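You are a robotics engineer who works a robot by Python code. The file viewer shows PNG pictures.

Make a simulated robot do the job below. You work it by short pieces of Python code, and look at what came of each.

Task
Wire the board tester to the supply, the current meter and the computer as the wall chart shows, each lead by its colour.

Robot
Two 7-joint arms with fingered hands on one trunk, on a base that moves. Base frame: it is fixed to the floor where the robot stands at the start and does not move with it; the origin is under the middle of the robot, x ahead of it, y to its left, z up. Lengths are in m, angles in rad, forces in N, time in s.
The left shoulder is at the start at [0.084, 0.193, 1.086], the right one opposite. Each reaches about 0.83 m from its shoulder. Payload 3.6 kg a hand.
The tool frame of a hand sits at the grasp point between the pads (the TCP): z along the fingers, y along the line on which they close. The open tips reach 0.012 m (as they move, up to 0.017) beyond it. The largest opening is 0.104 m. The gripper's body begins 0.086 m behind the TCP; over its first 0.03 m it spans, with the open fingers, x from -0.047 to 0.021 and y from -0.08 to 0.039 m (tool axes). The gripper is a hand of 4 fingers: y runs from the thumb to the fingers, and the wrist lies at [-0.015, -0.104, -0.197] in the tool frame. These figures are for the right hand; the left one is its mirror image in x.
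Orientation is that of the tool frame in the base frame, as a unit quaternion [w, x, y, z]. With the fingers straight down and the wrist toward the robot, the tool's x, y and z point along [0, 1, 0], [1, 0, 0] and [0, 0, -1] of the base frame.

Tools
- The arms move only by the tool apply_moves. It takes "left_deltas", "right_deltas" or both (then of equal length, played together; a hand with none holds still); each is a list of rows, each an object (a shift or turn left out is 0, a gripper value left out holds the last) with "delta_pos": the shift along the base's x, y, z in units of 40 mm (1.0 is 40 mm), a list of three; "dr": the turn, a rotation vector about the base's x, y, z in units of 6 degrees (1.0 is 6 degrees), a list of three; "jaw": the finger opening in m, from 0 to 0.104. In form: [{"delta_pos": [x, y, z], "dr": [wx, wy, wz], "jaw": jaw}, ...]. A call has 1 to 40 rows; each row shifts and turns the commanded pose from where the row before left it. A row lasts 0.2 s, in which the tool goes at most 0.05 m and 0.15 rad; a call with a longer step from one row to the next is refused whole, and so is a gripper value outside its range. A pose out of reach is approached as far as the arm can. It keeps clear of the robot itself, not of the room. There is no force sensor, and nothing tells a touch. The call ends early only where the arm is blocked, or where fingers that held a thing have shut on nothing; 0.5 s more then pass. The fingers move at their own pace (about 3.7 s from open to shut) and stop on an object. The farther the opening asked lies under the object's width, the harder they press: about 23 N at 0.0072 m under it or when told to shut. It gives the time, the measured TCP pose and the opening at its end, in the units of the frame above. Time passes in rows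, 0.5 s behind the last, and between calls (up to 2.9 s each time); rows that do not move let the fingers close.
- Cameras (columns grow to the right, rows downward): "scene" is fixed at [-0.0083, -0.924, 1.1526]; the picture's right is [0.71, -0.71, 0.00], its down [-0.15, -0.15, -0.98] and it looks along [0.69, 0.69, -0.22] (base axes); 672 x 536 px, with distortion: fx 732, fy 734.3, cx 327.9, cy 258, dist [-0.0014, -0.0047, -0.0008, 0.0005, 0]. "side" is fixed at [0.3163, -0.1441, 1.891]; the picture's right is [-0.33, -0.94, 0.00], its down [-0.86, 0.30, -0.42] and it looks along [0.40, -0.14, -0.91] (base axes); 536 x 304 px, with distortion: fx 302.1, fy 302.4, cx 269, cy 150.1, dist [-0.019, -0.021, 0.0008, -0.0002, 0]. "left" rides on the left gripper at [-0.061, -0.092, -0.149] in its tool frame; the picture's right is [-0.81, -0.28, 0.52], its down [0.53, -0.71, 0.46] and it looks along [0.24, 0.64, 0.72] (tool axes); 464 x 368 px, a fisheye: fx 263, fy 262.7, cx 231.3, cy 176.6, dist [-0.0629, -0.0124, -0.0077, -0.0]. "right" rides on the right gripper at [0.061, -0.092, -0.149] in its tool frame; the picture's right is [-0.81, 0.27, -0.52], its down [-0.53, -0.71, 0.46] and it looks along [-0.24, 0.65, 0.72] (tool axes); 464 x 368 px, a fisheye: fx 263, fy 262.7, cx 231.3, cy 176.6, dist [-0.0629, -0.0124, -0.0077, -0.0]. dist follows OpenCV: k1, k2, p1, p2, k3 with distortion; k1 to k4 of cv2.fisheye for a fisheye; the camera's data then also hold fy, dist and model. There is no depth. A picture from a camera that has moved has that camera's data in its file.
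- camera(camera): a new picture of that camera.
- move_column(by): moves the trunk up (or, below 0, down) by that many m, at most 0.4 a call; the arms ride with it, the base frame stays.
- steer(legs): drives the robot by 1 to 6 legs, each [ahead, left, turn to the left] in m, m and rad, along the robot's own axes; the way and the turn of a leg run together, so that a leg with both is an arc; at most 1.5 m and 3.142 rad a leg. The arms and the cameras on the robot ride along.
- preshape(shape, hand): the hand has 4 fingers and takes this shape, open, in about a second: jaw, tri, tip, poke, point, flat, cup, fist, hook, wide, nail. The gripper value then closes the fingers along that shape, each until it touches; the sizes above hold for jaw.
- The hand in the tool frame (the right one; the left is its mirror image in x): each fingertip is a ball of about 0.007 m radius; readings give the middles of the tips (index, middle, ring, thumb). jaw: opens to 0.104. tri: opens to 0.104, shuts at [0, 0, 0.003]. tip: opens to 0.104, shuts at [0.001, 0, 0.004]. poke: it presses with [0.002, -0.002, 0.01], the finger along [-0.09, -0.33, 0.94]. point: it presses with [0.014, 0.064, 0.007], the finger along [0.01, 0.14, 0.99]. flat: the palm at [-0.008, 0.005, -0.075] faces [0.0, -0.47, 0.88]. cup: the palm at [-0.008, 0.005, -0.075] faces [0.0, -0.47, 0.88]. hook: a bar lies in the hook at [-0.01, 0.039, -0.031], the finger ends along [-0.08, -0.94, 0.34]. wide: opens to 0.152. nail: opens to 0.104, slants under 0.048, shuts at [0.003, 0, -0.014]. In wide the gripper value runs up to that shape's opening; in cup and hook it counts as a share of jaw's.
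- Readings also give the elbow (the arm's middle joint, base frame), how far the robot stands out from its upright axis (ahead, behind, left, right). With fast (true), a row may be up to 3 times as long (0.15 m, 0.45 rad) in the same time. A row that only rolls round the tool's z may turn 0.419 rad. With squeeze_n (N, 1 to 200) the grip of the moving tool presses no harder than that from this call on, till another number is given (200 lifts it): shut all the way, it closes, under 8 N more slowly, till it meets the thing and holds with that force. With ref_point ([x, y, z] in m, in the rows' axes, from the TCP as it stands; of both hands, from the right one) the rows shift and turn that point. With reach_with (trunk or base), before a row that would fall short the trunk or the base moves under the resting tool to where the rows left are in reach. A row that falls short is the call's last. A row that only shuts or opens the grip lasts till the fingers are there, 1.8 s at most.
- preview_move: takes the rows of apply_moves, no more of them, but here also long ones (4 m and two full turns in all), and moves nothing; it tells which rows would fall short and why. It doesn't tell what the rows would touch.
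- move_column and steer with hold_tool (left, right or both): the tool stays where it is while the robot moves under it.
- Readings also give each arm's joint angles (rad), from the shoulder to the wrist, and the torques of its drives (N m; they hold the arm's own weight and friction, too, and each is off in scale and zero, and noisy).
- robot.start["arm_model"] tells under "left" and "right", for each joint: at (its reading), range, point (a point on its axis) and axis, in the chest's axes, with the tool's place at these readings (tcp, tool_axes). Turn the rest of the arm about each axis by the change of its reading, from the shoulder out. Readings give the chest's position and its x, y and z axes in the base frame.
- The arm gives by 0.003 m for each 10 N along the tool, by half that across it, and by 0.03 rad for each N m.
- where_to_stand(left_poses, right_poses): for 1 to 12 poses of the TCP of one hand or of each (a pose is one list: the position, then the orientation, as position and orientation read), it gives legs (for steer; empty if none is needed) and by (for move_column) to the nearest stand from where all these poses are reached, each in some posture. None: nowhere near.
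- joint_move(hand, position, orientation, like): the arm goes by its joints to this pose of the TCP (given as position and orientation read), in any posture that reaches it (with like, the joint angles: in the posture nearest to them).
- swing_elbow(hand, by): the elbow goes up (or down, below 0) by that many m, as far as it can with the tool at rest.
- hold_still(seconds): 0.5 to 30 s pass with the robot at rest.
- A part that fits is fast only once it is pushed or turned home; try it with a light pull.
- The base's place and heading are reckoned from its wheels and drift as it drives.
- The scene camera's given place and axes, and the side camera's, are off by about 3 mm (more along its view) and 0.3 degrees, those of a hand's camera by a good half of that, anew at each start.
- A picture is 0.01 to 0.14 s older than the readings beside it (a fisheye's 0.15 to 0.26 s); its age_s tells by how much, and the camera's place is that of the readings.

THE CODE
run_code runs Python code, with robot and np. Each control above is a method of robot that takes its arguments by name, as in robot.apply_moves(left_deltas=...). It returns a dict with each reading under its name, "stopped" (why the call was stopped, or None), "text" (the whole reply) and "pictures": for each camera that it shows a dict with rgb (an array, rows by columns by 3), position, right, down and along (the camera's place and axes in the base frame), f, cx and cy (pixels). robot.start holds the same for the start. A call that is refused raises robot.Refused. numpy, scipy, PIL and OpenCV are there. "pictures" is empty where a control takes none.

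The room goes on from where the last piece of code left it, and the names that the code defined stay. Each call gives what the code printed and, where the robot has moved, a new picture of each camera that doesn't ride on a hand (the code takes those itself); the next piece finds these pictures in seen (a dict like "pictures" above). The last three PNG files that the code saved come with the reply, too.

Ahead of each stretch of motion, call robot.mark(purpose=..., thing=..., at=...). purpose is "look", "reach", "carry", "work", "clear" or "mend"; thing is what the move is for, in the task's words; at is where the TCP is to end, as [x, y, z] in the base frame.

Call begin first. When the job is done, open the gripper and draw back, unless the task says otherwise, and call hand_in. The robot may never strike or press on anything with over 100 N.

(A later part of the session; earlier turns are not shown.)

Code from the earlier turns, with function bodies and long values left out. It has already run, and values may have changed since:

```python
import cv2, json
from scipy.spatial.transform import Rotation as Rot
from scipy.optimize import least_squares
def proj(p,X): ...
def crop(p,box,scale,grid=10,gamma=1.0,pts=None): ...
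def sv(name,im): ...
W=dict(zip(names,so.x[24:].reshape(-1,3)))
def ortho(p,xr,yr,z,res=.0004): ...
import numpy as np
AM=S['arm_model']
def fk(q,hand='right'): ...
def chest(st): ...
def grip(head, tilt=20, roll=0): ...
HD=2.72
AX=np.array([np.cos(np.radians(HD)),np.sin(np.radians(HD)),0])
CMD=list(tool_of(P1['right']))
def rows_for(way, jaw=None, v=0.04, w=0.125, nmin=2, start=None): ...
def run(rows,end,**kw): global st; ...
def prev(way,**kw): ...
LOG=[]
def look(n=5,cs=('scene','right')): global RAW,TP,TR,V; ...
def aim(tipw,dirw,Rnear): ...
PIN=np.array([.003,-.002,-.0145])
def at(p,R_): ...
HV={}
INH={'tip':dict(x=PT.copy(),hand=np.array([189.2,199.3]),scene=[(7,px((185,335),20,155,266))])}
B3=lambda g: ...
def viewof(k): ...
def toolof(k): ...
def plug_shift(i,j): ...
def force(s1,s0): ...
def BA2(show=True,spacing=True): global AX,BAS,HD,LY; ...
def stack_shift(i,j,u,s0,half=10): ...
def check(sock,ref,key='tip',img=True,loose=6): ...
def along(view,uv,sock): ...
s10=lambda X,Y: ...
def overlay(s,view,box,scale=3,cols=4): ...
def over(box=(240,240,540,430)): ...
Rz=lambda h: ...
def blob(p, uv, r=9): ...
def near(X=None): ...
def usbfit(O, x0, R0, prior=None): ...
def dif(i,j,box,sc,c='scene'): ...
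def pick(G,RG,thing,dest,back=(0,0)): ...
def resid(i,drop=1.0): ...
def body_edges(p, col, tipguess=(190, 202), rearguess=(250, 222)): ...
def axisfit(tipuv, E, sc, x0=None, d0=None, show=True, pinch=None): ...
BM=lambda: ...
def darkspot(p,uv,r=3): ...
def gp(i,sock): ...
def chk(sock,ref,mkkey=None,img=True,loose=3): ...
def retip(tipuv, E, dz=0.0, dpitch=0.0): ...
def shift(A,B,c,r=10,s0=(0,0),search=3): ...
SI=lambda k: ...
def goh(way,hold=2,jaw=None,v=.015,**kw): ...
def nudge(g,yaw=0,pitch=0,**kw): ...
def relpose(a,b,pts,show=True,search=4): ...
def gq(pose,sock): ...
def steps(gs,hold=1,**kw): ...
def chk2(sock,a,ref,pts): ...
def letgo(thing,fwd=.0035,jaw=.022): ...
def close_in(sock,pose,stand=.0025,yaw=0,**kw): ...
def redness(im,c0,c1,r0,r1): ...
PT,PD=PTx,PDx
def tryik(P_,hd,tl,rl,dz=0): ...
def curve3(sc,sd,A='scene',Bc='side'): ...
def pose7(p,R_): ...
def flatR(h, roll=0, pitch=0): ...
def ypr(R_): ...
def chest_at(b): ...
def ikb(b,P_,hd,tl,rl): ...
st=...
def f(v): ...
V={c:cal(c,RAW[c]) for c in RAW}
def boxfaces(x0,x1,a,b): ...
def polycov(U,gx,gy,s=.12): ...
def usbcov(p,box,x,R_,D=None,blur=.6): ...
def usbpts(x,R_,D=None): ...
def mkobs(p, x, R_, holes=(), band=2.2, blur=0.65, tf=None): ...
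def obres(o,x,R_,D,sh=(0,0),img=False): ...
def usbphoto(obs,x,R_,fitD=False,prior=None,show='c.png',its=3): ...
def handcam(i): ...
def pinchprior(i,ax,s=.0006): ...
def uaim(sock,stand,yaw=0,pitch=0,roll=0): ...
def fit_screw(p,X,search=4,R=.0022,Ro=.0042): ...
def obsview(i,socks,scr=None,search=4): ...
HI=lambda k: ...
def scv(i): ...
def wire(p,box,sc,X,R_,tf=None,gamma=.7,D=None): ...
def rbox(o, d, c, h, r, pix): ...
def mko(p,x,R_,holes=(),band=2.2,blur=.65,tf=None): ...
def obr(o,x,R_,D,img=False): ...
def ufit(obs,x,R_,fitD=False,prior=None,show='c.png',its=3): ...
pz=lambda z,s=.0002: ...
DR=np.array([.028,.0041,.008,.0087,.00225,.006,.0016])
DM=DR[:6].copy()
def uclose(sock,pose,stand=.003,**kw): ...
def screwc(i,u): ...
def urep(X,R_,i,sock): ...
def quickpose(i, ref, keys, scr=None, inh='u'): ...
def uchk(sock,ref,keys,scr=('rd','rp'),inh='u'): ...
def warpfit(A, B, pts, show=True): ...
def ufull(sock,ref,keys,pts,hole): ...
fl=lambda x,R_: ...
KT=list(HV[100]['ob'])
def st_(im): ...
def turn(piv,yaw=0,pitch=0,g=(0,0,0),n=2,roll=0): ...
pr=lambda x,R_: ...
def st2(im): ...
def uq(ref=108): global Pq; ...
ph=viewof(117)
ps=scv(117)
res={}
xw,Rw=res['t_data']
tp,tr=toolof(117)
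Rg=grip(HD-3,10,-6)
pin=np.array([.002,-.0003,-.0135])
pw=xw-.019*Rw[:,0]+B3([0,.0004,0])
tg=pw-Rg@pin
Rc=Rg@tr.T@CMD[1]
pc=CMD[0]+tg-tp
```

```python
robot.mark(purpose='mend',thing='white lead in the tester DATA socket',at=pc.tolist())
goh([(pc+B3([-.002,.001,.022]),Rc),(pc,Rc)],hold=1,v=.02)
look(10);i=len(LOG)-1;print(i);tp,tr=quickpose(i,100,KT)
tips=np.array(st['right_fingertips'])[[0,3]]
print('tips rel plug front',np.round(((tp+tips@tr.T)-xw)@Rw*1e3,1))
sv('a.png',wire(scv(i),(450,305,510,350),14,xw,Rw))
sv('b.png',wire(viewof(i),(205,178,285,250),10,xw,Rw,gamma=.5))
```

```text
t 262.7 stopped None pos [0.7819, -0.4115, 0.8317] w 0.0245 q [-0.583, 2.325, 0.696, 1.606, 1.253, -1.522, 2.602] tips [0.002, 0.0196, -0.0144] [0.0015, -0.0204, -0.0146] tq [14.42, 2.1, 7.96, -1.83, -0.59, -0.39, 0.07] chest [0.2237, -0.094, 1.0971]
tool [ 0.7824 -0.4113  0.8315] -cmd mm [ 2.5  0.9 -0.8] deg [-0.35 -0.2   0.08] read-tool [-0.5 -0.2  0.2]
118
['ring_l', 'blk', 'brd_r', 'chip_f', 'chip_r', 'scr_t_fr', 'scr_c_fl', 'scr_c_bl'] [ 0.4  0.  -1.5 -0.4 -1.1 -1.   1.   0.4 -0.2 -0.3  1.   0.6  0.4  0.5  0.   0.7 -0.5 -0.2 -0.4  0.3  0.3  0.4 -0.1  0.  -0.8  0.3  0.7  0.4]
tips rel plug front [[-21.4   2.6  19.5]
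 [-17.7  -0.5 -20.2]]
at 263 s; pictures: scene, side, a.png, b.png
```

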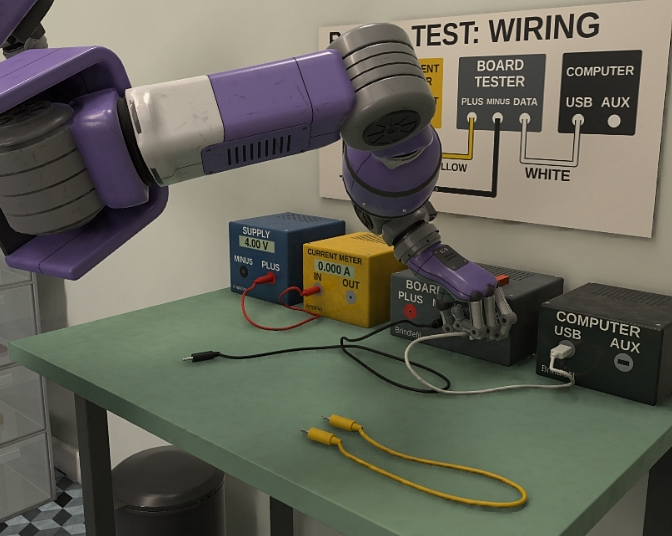

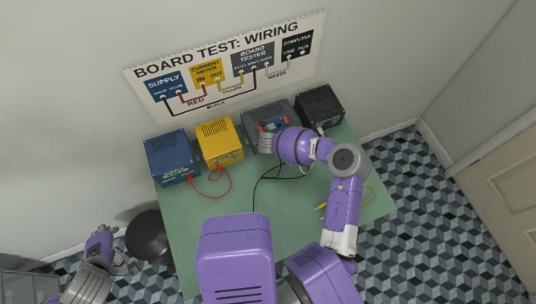

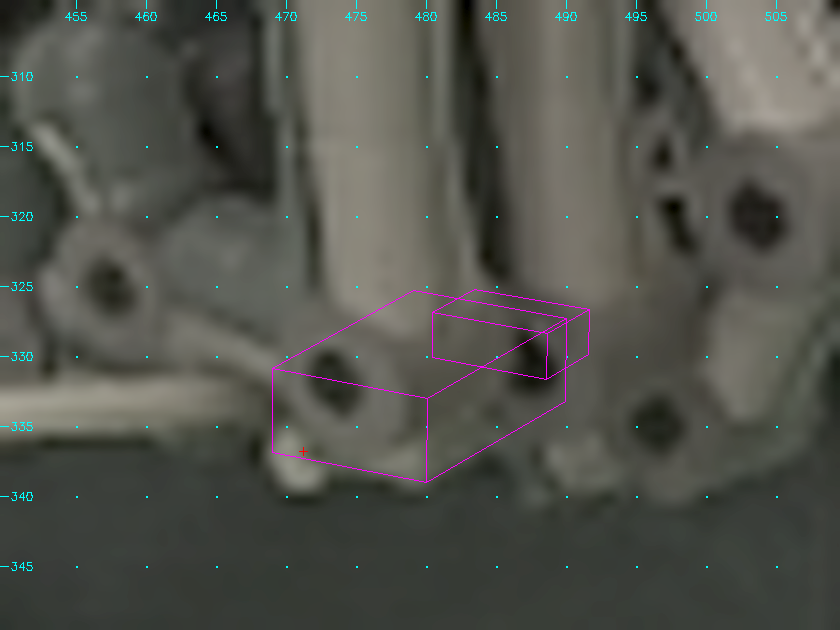

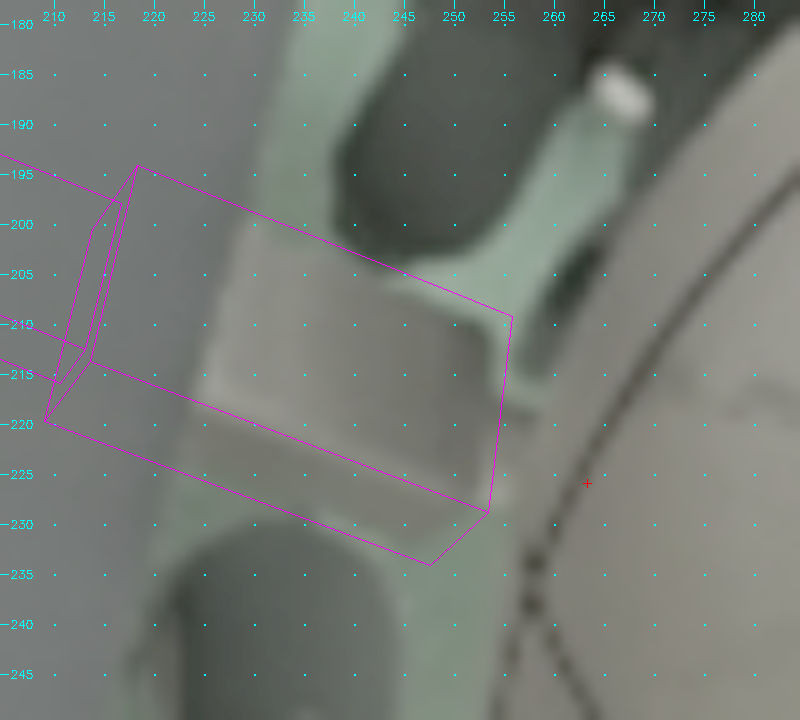

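```python
robot.mark(purpose='work',thing='white lead into the tester DATA socket',at=(CMD[0]+B3([.011,.003,0])).tolist())
gs=[[.0015,.0003,0],[.002,.0005,0],[.002,.0006,0],[.002,.0006,0],[.0015,.0005,0]]
rows=[dict(jaw=0.0)]+[dict(delta_pos=[0,0,0])]*3+[dict(delta_pos=(B3(g)/.04).tolist()) for g in gs]+[dict(delta_pos=[0,0,0])]
run(rows,[CMD[0]+B3(np.sum(gs,0)),CMD[1]],squeeze_n=23)
def uq2():
    look(10);i=len(LOG)-1;print(i);tp,tr=quickpose(i,100,KT);force(st,LOG[118][0])
    tips=np.array(st['right_fingertips'])[[0,3]]
    print('tips rel socket',np.round(((tp+tips@tr.T)-W['t_data'])@BM().T*1e3,1))
    Xh=W['t_data']+B3([.00036,.0002,.0004])
    sv('a.png',np.hstack([wire(scv(k),(458,316,498,346),15,Xh,flatR(HD)) for k in(i-1,i)]))
    sv('b.png',np.hstack([wire(viewof(k),(210,185,270,245),10,Xh,flatR(HD),gamma=.5) for k in(i-1,i)]));return i
uq2()
```

```text
t 265.5 stopped None pos [0.785, -0.4106, 0.831] w 0.0089 q [-0.595, 2.34, 0.702, 1.574, 1.264, -1.518, 2.592] tips [0.0026, 0.0115, -0.013] [0.0008, -0.0126, -0.0157] tq [17.49, 4.18, 11.69, -2.91, -2.13, 1.22, 0.24] chest [0.2216, -0.0938, 1.0972]
tool [ 0.7874 -0.4115  0.8317] -cmd mm [-1.3 -2.2 -0.6] deg [-0.41 -0.01 -0.06] read-tool [-2.4  0.9 -0.7]
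119
['ring_l', 'blk', 'brd_l', 'brd_r', 'chip_f', 'chip_r', 'scr_t_fr', 'scr_c_fl', 'scr_c_bl'] [ 2.2  3.7 -3.5 -2.  -3.1 -4.4 -1.2 -2.   2.2  2.1  1.2 -0.1  2.3  1.1  0.7  1.2 -0.3  0.4 -1.7  0.6 -0.6 -0.6 -0.3 -1.2  0.7 -0.4  0.3 -0.2  0.9
 -0.1]
push force est [9.2 3.5 1.7]
tips rel socket [[-17.6 -12.5   1.2]
 [-18.5  11.8   0.9]]
at 266 s; pictures: scene, side, a.png, b.png
```

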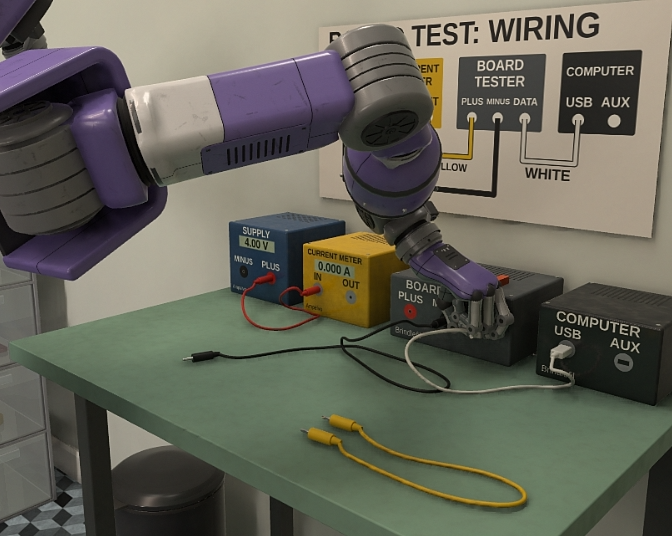

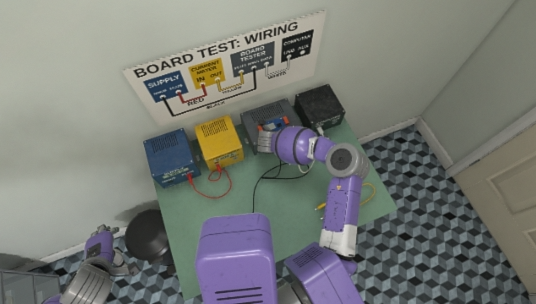

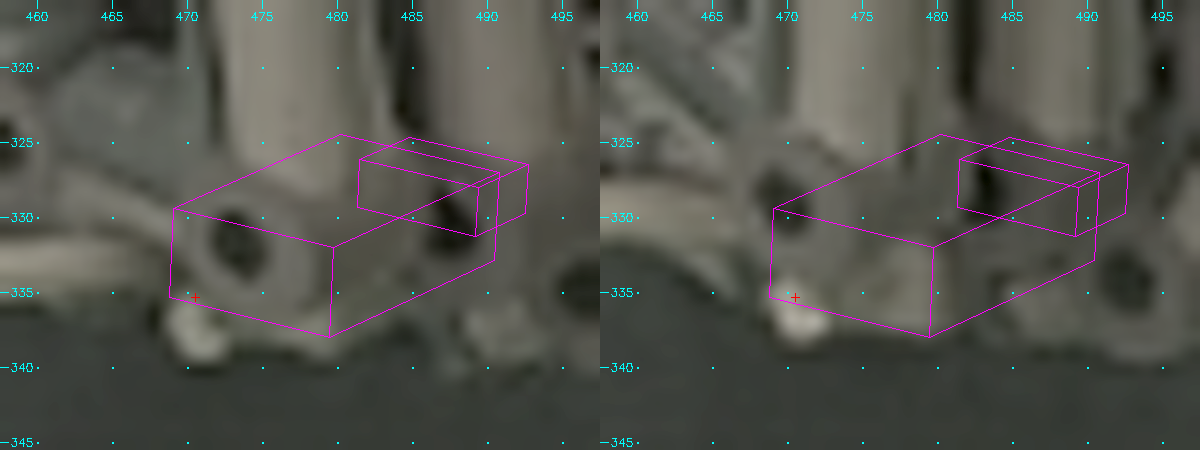

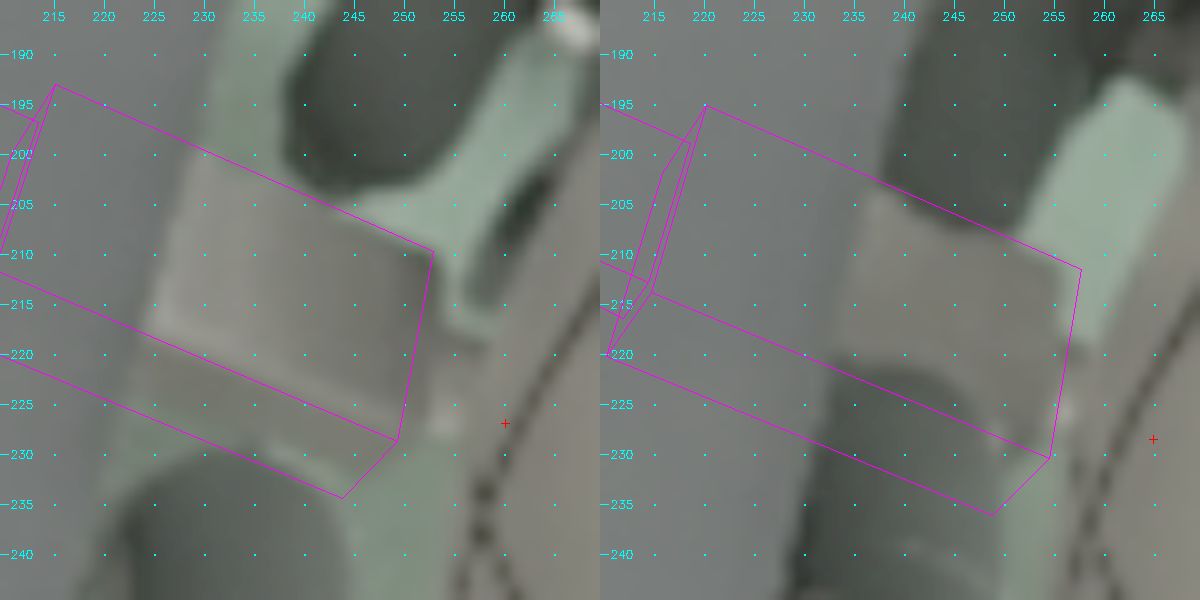

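```python
steps([[.002,.0005,0],[.002,.0005,0]],hold=2)
i=uq2()
print([ (np.round(s[0],2).tolist(),round(s[1],2)) for s in [shift(SI(i-1),SI(i),c,r) for c,r in[((472,337),3),((478,336),4)]]])
```

```text
t 266.4 stopped None pos [0.7883, -0.4088, 0.8322] w 0.0088 q [-0.6, 2.349, 0.703, 1.562, 1.267, -1.515, 2.59] tips [0.0026, 0.0115, -0.013] [-0.0001, -0.0126, -0.0167] tq [18.36, 4.63, 12.69, -3.77, -2.66, 1.81, 0.27] chest [0.2213, -0.0939, 1.0972]
tool [ 0.7873 -0.4097  0.8318] -cmd mm [-5.3 -1.6 -0.5] deg [-0.41 -0.02 -0.35] read-tool [1.  0.9 0.4]
120
['ring_l', 'blk', 'brd_l', 'brd_r', 'chip_f', 'chip_r', 'scr_t_fr', 'scr_c_fl', 'scr_c_bl'] [ 2.3  3.7 -1.9  0.5 -3.5 -4.3 -0.8 -2.6  2.3  1.5  0.4 -0.7  1.7  0.5  0.6  1.1 -0.8  0.2  0.1 -0.  -1.3 -0.9 -0.2  0.2 -1.  -1.5 -1.8 -0.4  0.9
 -0.3]
push force est [12.7  4.1  1.6]
tips rel socket [[-15.6 -11.6   0.8]
 [-17.5  12.9   1.2]]
[([-0.75, -0.08], np.float64(0.99)), ([-0.41, 0.03], np.float64(0.98))]
at 266 s; pictures: scene, side, a.png, b.png
```

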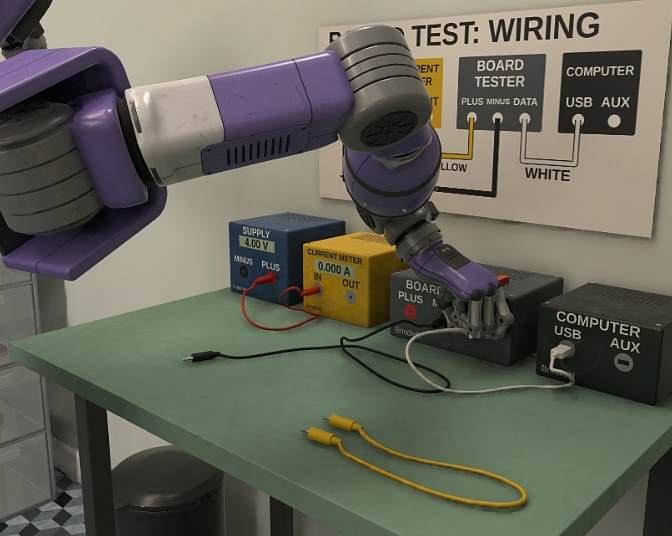

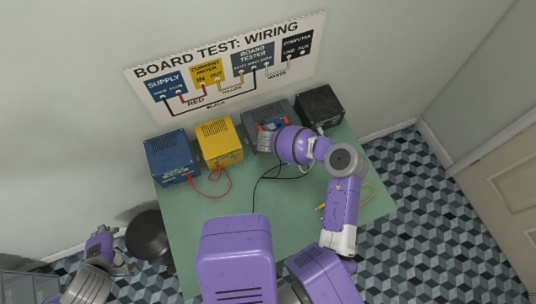

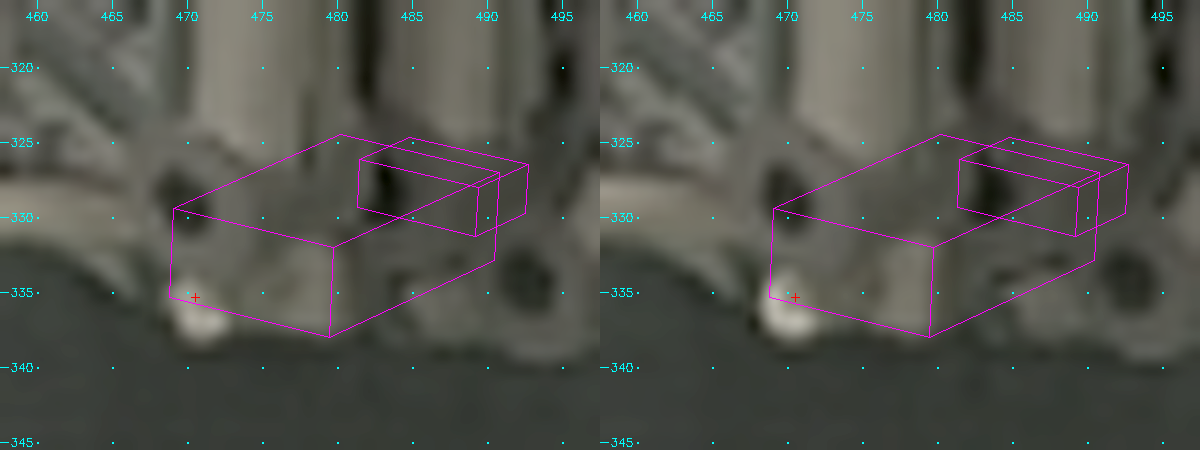

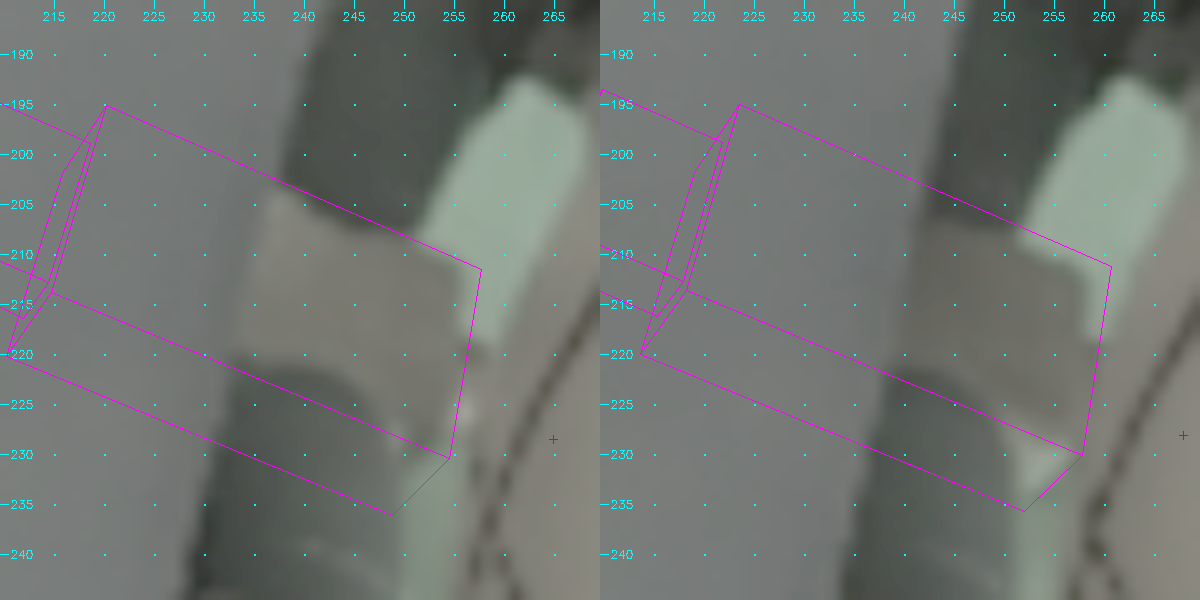

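```python
steps([[-.0045,-.0018,0],[-.004,-.0015,0],[-.0025,-.0009,0]],hold=2)
i=uq2()
print([ (np.round(s[0],2).tolist(),round(s[1],2)) for s in [shift(SI(i-1),SI(i),c,r) for c,r in[((472,337),3),((478,336),4)]]])
```

```text
t 267.6 stopped None pos [0.7853, -0.4113, 0.8307] w 0.0086 q [-0.585, 2.332, 0.696, 1.593, 1.255, -1.517, 2.597] tips [0.0026, 0.0115, -0.013] [0.0015, -0.0125, -0.0156] tq [15.11, 1.01, 5.96, -1.6, -0.44, -1.37, 0.06] chest [0.224, -0.0931, 1.0972]
tool [ 0.7853 -0.4098  0.8319] -cmd mm [ 3.4  3.  -0.5] deg [-0.3  -0.09  0.29] read-tool [ 0.  -1.5 -1.2]
121
['ring_l', 'blk', 'brd_r', 'chip_f', 'chip_r', 'scr_t_fr', 'scr_c_fl', 'scr_c_bl'] [ 0.9  0.4 -3.1 -1.2 -1.9 -1.5  1.7  0.5 -0.2 -0.3  1.3  1.2  0.8  1.2  0.9 -0.1 -0.4 -0.7 -0.3  0.2 -0.7 -0.2 -0.3  1.1  1.  -0.1 -0.1  0.5]
push force est [-3.2 -2.7  2. ]
tips rel socket [[-18.  -12.    1.5]
 [-18.4  12.2   1.2]]
[([0.13, -0.24], np.float64(0.99)), ([0.26, -0.14], np.float64(0.98))]
at 268 s; pictures: scene, side, a.png, b.png
```

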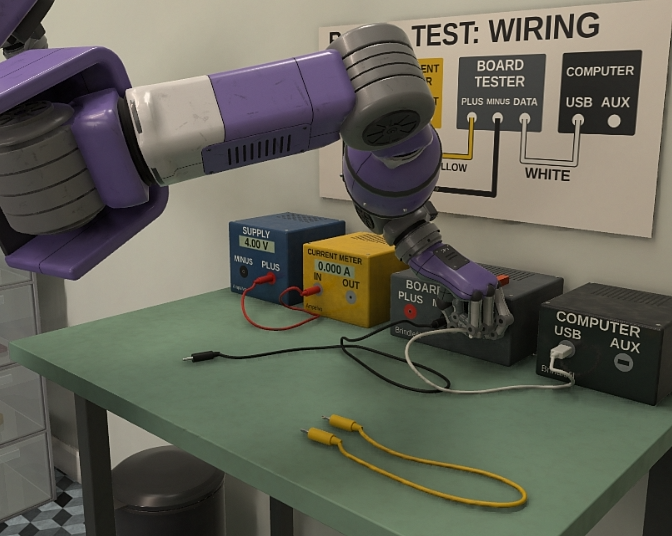

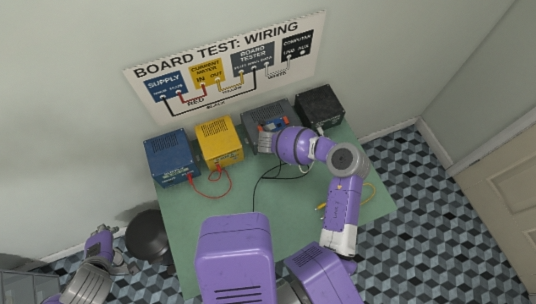

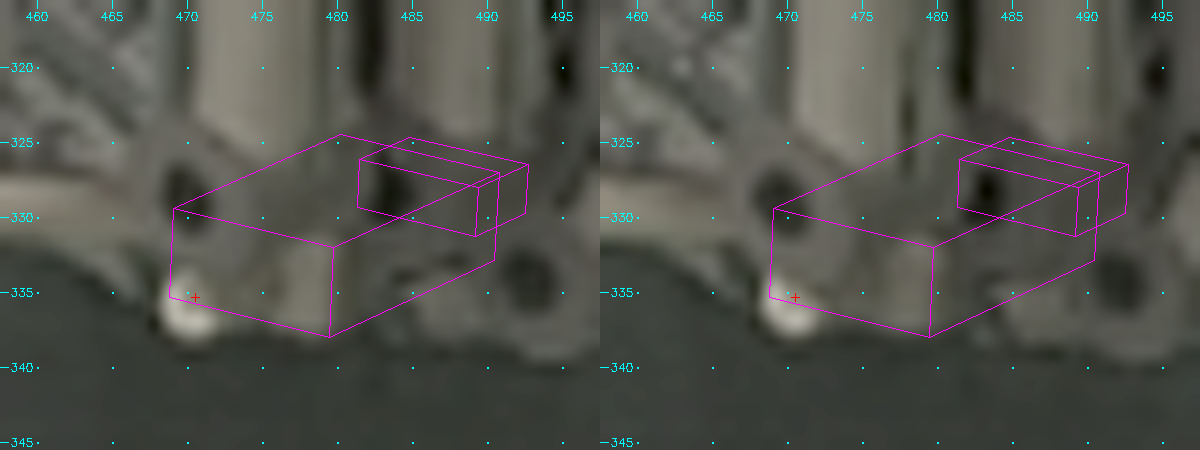

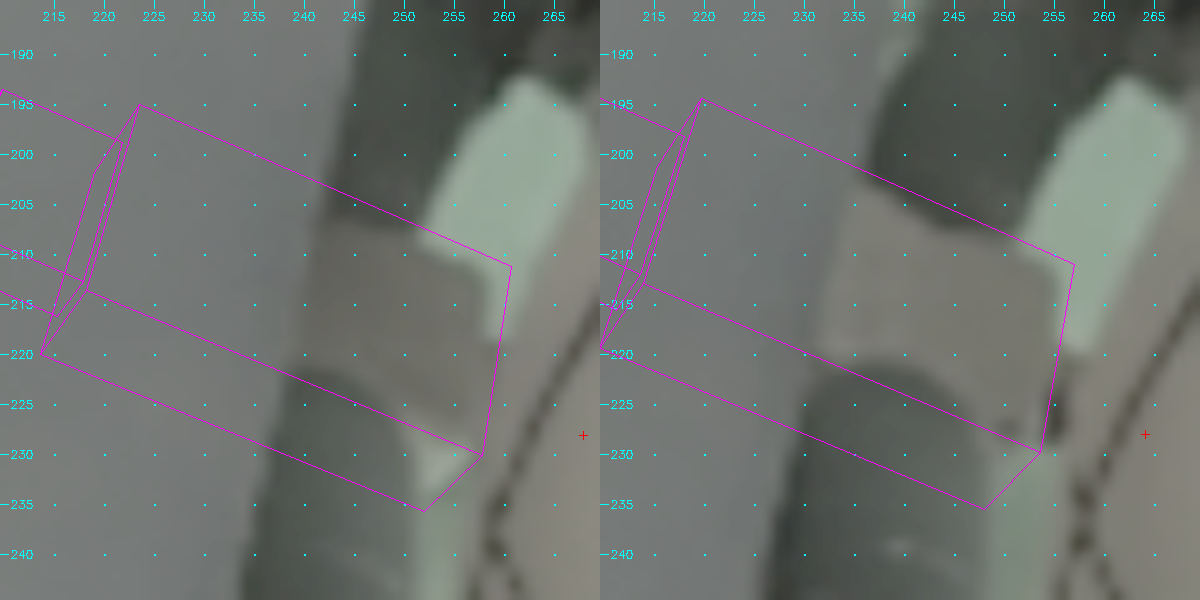

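```python
g=B3([.003,.0017,-.0003]);p0=CMD[0]+g;R0=CMD[1]
way=[(p0+B3([-.004,.002,.022]),R0),(p0+B3([-.028,.014,.05]),Rz(np.radians(8))@R0)]
robot.mark(purpose='clear',thing='white lead in the tester DATA socket',at=way[-1][0].tolist())
rows,end=rows_for(way,v=.025,start=(p0,R0))
run([dict(delta_pos=(g/.04).tolist()),dict(jaw=.025)]+rows,end)
look(10,('scene','right','left','side'));i=len(LOG)-1;print(i)
quickpose(i,117,KT)
ph=viewof(i);ps=scv(i)
for s,x0 in(('t_data',0),('c_usb',0)):
    x=W[s]+B3([x0,0,0]);R_=flatR(HD)
    for rep in range(2):
        x,R_,_=ufit([mko(ph,x,R_),mko(ps,x,R_)],x,R_,show=None)
    res[s]=(x,R_);print(s,np.round(BM()@(x-W[s])*1e3,2),ypr(R_))
u=np.round(proj(ph,W['t_data'])).astype(int)
sv('b.png',crop(HI(i),(u[0]-30,u[1]-25,u[0]+50,u[1]+35),12,5,.5))
sv('c.png',cv2.resize(HI(i)['rgb'] if isinstance(HI(i),dict) else HI(i),None,fx=2,fy=2,interpolation=cv2.INTER_CUBIC))
```

```text
t 269.8 stopped None pos [0.7583, -0.397, 0.8821] w 0.0262 q [-0.396, 2.236, 0.679, 1.826, 1.216, -1.583, 2.534] tips [0.0021, 0.0199, -0.0136] [0.0019, -0.0197, -0.0153] tq [13.64, 3.48, 8.52, -1.3, -0.61, -0.4, -0.02] chest [0.2236, -0.0935, 1.0972]
tool [ 0.7592 -0.3973  0.8815] -cmd mm [ 3.1  1.1 -0.6] deg [ 0.15 -0.26 -0.02] read-tool [-0.9  0.3  0.6]
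122
['ring_l', 'blk', 'brd_l', 'brd_r', 'chip_f', 'chip_r', 'scr_t_fr', 'scr_c_fl', 'scr_c_bl'] [-0.5  0.2 -1.6 -0.   0.4 -3.8 -1.   0.5  0.1  0.5 -2.2  0.4  1.1  2.9  2.   1.6  3.6 -1.6  3.  -1.  -0.3  0.4 -1.6 -8.5  3.2 -1.1 -1.3  0.4 -1.5
 -5.8]
x [ 803.02 -407.15  844.84] sd [0.07 0.13 0.15 1.25 0.51 0.37]  [6.0, 9.7]
x [ 803.09 -407.09  844.82] sd [0.07 0.14 0.14 1.21 0.5  0.36]  [6.0, 9.0]
t_data [0.29 0.43 0.37] [ 4.2  0.7 -2.4]
x [ 808.99 -519.53  844.69] sd [0.12 0.14 0.1  0.97 0.34 0.39]  [4.7, 9.5]
x [ 809.42 -519.52  844.64] sd [0.1  0.14 0.1  1.02 0.33 0.4 ]  [4.8, 8.9]
c_usb [0.92 0.76 0.19] [ 3.2  0.3 -0.4]
at 270 s; pictures: scene, side, b.png, c.png
```

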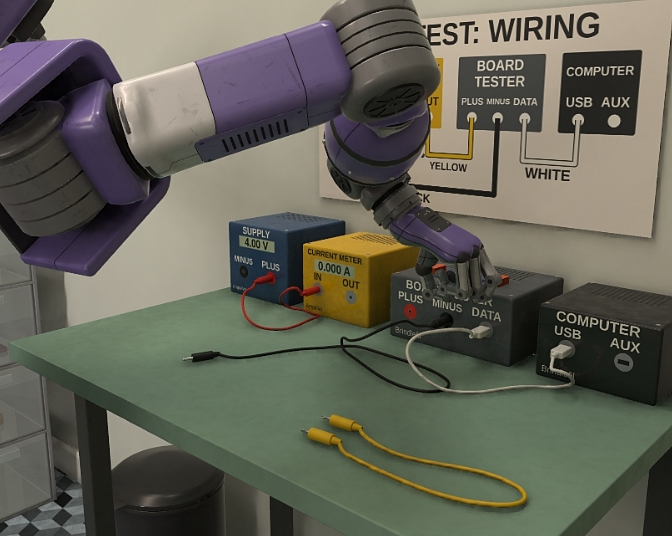

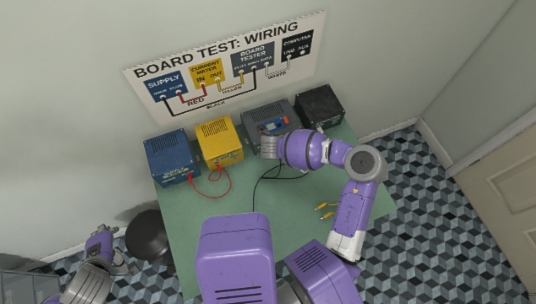

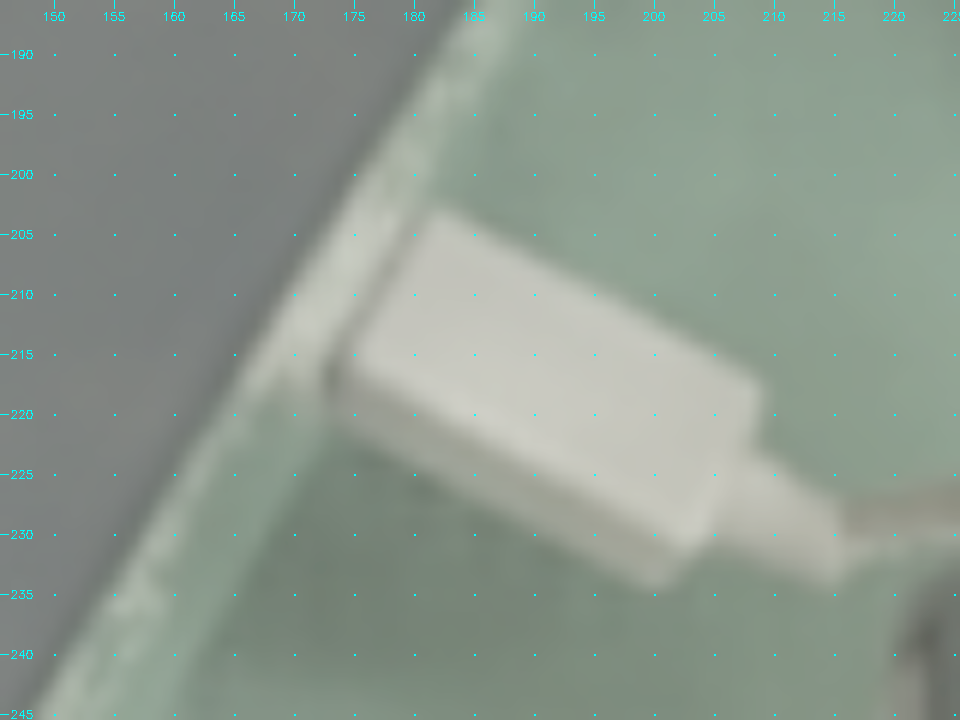

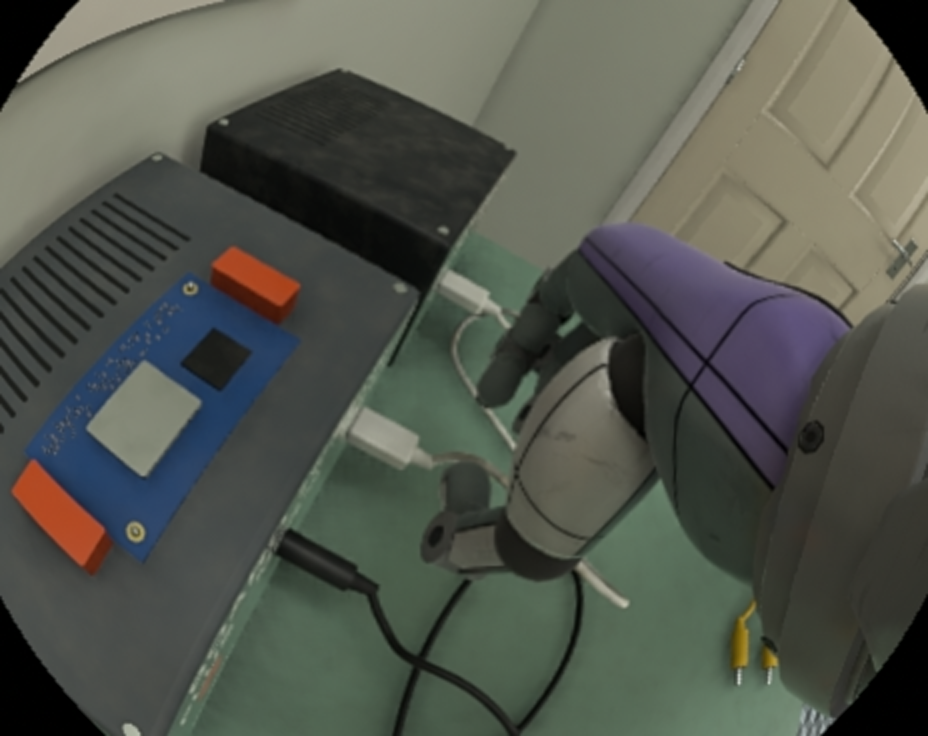

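```python
used={vi for h in INH.values() for vi,_ in h['scene']}|{vi for h in INH.values() for vi,_,_ in h.get('inside',[])}
print(used,list(INH))
HVX={k:HV.pop(k) for k in list(HV) if isinstance(k,int) and k>100 and k not in used and k not in(108,117)}
print(list(HV))
print(PIN,PT,PD)
```

```text
{7, 8, 9, 10, 11, 84, 85, 86, 87, 99, 100, 'r1', 41, 42, 43, 'r0', 52, 53} ['tip', 'pip', 'dip', 'rpip', 'th1', 'ix1', 'th0', 'pipA', 'kn52', 'uth', 'urd', 'urp', 'uip']
['l0', 'r0', 'r1', 'l1', 0, 8, 4, 7, 9, 10, 11, 12, 13, 14, 15, 16, 17, 18, 19, 22, 23, 24, 26, 29, 30, 40, 41, 32, 42, 43, 44, 45, 51, 52, 53, 80, 84, 85, 86, 83, 87, 88, 90, 91, 92, 93, 94, 95, 99, 98, 100, 108, 117]
[ 0.003  -0.002  -0.0145] [ 0.0355  0.0004 -0.0071] [0.9743 0.0767 0.2118]
at 270 s; pictures: none, as the robot has not moved
```

```python
sv('a.png',ortho(V['scene'],(.42,.82),(-.66,.14),.8035,.0006))
sv('b.png',np.hstack([ortho(V[c],(.48,.60),(-.18,-.07),.8062,.0002) for c in('scene','left')]))
sv('c.png',cv2.resize(V['left']['rgb'],None,fx=2,fy=2,interpolation=cv2.INTER_CUBIC))
print({k:W[k] for k in W if k[0] in 'ky'})
```

```text
{'k1_tip': array([ 0.536 , -0.1403,  0.806 ]), 'k2_tip': array([ 0.5034, -0.1651,  0.8061]), 'k1_end': array([ 0.5668, -0.1809,  0.806 ]), 'k2_end': array([ 0.534 , -0.2058,  0.806 ]), 'y1_tip': array([ 0.5176, -0.3865,  0.806 ]), 'y2_tip': array([ 0.4794, -0.3927,  0.8061]), 'y1_end': array([ 0.5272, -0.4367,  0.8061]), 'y2_end': array([ 0.4887, -0.4436,  0.8061]), 'k2b_tip': array([ 0.5028, -0.1656,  0.8062]), 'k1b_tip': array([ 0.5415, -0.1361,  0.8061]), 'y1b': array([ 0.5242, -0.4183,  0.8076]), 'y2b': array([ 0.4908, -0.4209,  0.8079])}
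at 270 s; pictures: a.png, b.png, c.png
```

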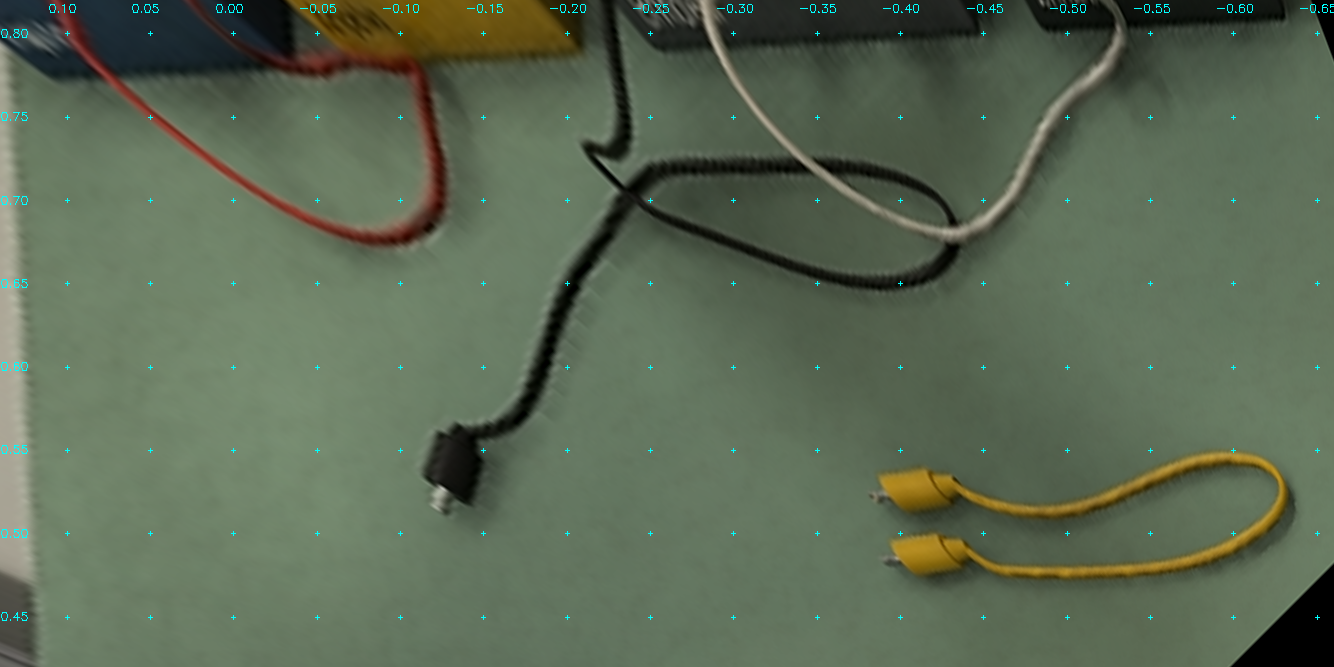

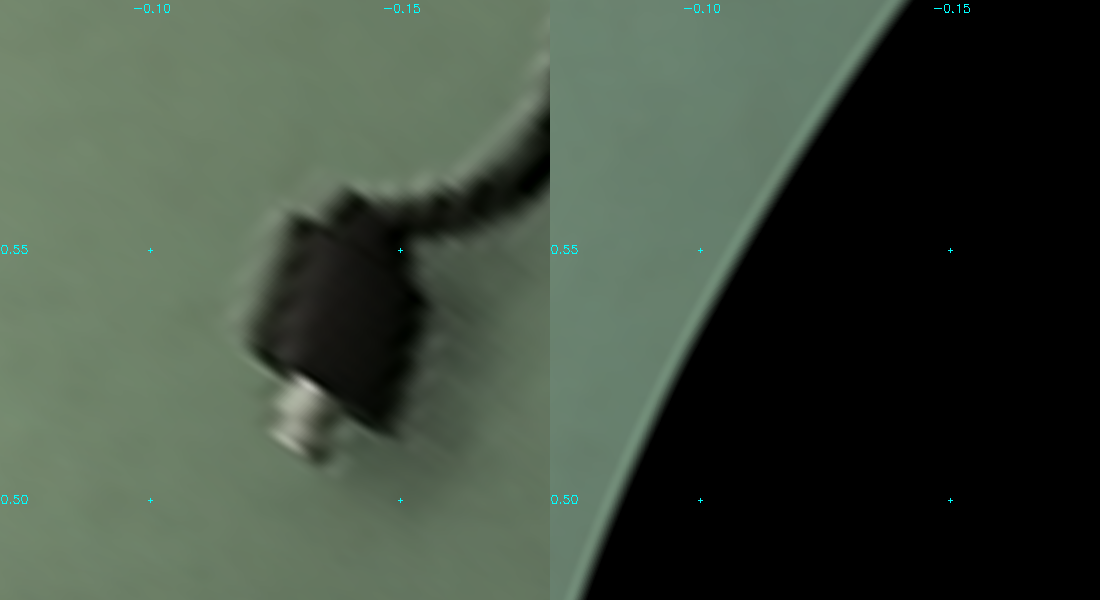

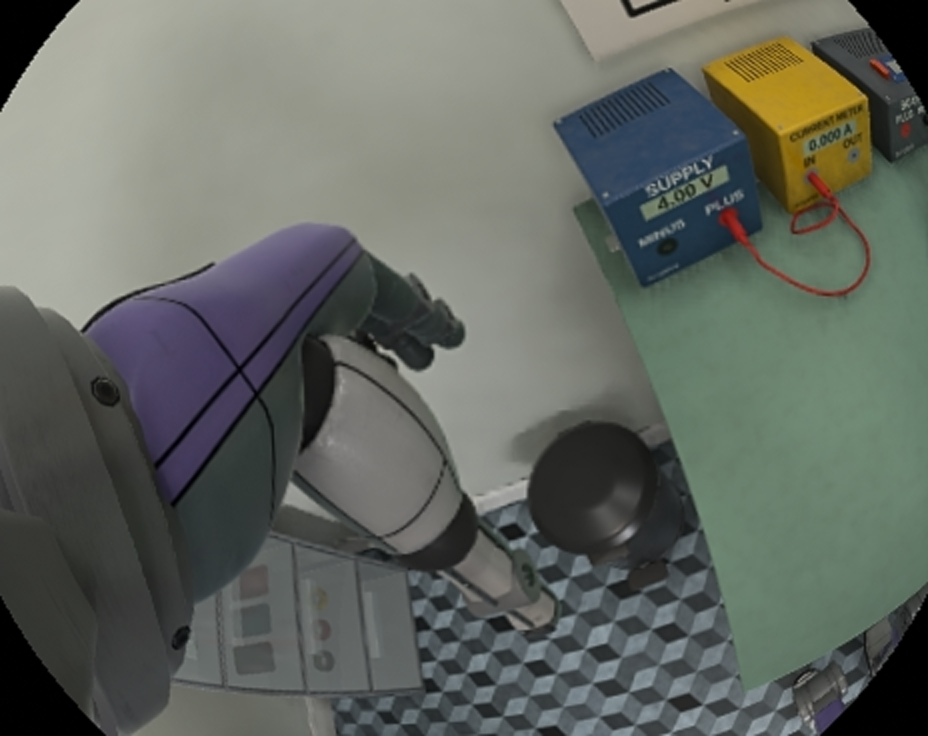

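```python
PT=np.array([.0355,-.005,-.0065]);PD=np.array([.977,-.09,.19]);PD/=np.linalg.norm(PD)
hd=163;G=np.array([.543,-.138,.808]);RG=grip(hd,10)
way=[(np.array([.68,-.32,.893]),grip(60,8)),(np.array([.585,-.2,.875]),grip(125,10)),at(G+[0,0,.028],RG)]
prev(way)
def prevl(way):
    rows,end=rows_for(way,v=.12,w=.35);t=robot.preview_move(right_deltas=rows)['text'];print(len(rows),t)
for rl in(20,30,38):
    prevl(way+[at(G,RG),at(G+[0,0,.04],RG),at([.6,-.03,.86],grip(80,10,rl/2)),aim(W['s_minus']-.04*AX,AX,grip(HD-5,11,rl)),aim(W['s_minus']+.025*AX,AX,grip(HD-5,11,rl))])
```

```text
24 every row is in reach
right fingertips at the last pose, as now bent (base frame): [[0.552, -0.116, 0.835], [0.56, -0.143, 0.865], [0.576, -0.152, 0.87], [0.54, -0.154, 0.835]]
19 right hand would fall short: row 14, 15, 16, 17, 18, 19 (row 14: joint 2 at its end (1 is at the shoulder); short by 0.026 m and 0.297 rad; another posture of the arm reaches the last pose; with reach_with the robot looks for a place from which the rows are in reach)
right fingertips at the last pose, as now bent (base frame): [[0.769, 0.059, 0.837], [0.755, 0.072, 0.874], [0.737, 0.074, 0.88], [0.771, 0.096, 0.852]]
19 right hand would fall short: row 14, 15, 16, 17, 18, 19 (row 14: joint 1, 2 at its end (1 is at the shoulder); short by 0.023 m and 0.262 rad; another posture of the arm reaches the last pose; with reach_with the robot looks for a place from which the rows are in reach)
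right fingertips at the last pose, as now bent (base frame): [[0.769, 0.06, 0.834], [0.755, 0.066, 0.873], [0.737, 0.067, 0.879], [0.771, 0.094, 0.855]]
19 right hand would fall short: row 14, 15, 16, 17, 18, 19 (row 14: joint 2 at its end (1 is at the shoulder); short by 0.021 m and 0.227 rad; another posture of the arm reaches the last pose; with reach_with the robot looks for a place from which the rows are in reach)
right fingertips at the last pose, as now bent (base frame): [[0.769, 0.062, 0.831], [0.755, 0.063, 0.871], [0.737, 0.063, 0.877], [0.771, 0.093, 0.856]]
at 270 s; pictures: scene, side
```

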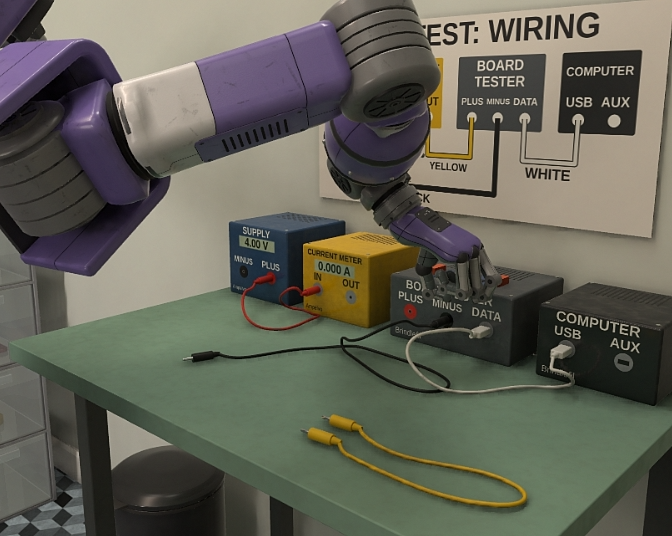

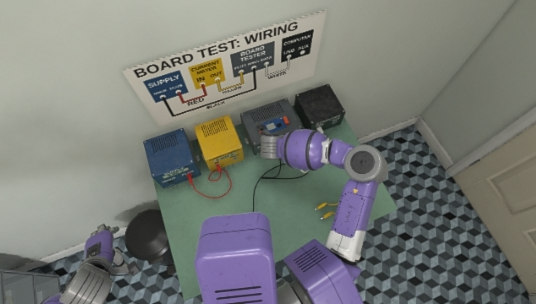

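```python
ch=chest(st);qn=np.array(st['right_joint angles'])
def ikq(p,R,q0,w=.02):
    cp,cR=ch;pc=cR.T@(np.array(p)-cp);Rc=cR.T@R;rg=np.array(AM['right']['range'])
    def f(q):
        a,b,_=fk(q);return np.r_[(a-pc)*10,Rot.from_matrix(Rc.T@b).as_rotvec()*2,(q-q0)*w]
    r=least_squares(f,np.clip(q0,rg[:,0]+.021,rg[:,1]-.021),bounds=(rg[:,0]+.02,rg[:,1]-.02),max_nfev=80)
    return r.x,np.linalg.norm(r.fun[:6]),cp+fk(r.x)[2][3]@cR.T
q=qn.copy()
for w_ in way: q,e,el=ikq(*w_,q);print(np.round(q,2),round(e,4),el)
print()
for q1 in(1.0,1.4,1.8,2.2):
    q,e,el=ikq(*at(G,RG),np.array([q1,1.5,.1-q1,2.2,1.7,-.6,-.7]));print(np.round(q,2),round(e,4),el)
print()
for rl in(20,30,38):
    q,e,el=ikq(*aim(W['s_minus']+.02*AX,AX,grip(HD-5,11,rl)),np.array(LOG[60][0]['right_joint angles']));print(rl,np.round(q,2),round(e,4),el)
def jpath(qa,qb,n=9):
    for s in np.linspace(0,1,n):
        a,b,P=fk(qa+(qb-qa)*s);R_=ch[1]@b;print(round(s,2),ch[0]+ch[1]@a,'z',R_[:,2],'hd',round(np.degrees(np.arctan2(R_[1,0],R_[0,0]))),'elbow',ch[0]+ch[1]@P[3])
qb,e,el=ikq(*at(G+[0,0,.05],RG),np.array([1.9,1.5,-1.8,2.2,1.7,-.6,-.7]));print(qb)
jpath(qn,qb)
```

```text
[-0.16  1.85  0.66  2.34  0.97 -1.35  1.87] 0.0004 [ 0.426  -0.5491  1.1462]
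[-0.18  1.78  0.62  2.49  1.17 -0.77  0.9 ] 0.0007 [ 0.4134 -0.5588  1.1283]
[-0.52  2.09  0.74  2.33  1.55 -0.45  0.13] 0.001 [ 0.494  -0.4996  1.1443]

[ 1.26  1.1  -0.94  2.3   1.34 -1.02  0.  ] 0.0005 [ 0.4474 -0.5166  0.9704]
[ 1.54  1.16 -1.27  2.3   1.37 -0.88  0.04] 0.0005 [ 0.4612 -0.5215  1.0072]
[ 1.86  1.18 -1.63  2.3   1.39 -0.74  0.08] 0.0006 [ 0.4738 -0.5206  1.0424]
[ 2.18  1.15 -1.99  2.3   1.41 -0.61  0.11] 0.0007 [ 0.4859 -0.5143  1.0777]

20 [ 2.11 -0.25 -1.66  0.58  1.36 -1.7   2.72] 0.0014 [ 0.547  -0.1156  1.07  ]
30 [ 2.1  -0.06 -1.61  0.86  1.4  -1.59  2.83] 0.0006 [ 0.5723 -0.1675  1.0689]
38 [ 2.08  0.05 -1.56  1.01  1.42 -1.49  2.88] 0.0003 [ 0.5827 -0.2016  1.0628]
[ 2.0836  1.201  -1.6954  2.3475  1.5361 -0.796   0.0962]
0.0 [ 0.7579 -0.3974  0.8818] z [ 0.1851 -0.0768 -0.9798] hd 9 elbow [ 0.5086 -0.4695  1.1828]
0.12 [ 0.7217 -0.4598  0.8944] z [ 0.0457 -0.0452 -0.998 ] hd 15 elbow [ 0.4571 -0.5096  1.2017]
0.25 [ 0.6777 -0.4863  0.8802] z [-0.0966  0.056  -0.9938] hd 24 elbow [ 0.4086 -0.5432  1.1936]
0.38 [ 0.6411 -0.4704  0.8501] z [-0.2256  0.1786 -0.9578] hd 38 elbow [ 0.3738 -0.5671  1.1641]
0.5 [ 0.6181 -0.4169  0.8214] z [-0.3335  0.2615 -0.9058] hd 57 elbow [ 0.36   -0.5791  1.1235]
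0.62 [ 0.6043 -0.3397  0.8077] z [-0.4048  0.2695 -0.8738] hd 79 elbow [ 0.3691 -0.5789  1.0842]
0.75 [ 0.5902 -0.2569  0.8121] z [-0.4106  0.2108 -0.8871] hd 106 elbow [ 0.3971 -0.5677  1.0578]
0.88 [ 0.5696 -0.1852  0.8276] z [-0.3288  0.1244 -0.9362] hd 136 elbow [ 0.4357 -0.5483  1.0529]
1.0 [ 0.5441 -0.1363  0.8432] z [-0.1662  0.0509 -0.9849] hd 163 elbow [ 0.4739 -0.5241  1.0728]
at 270 s; pictures: none, as the robot has not moved
```

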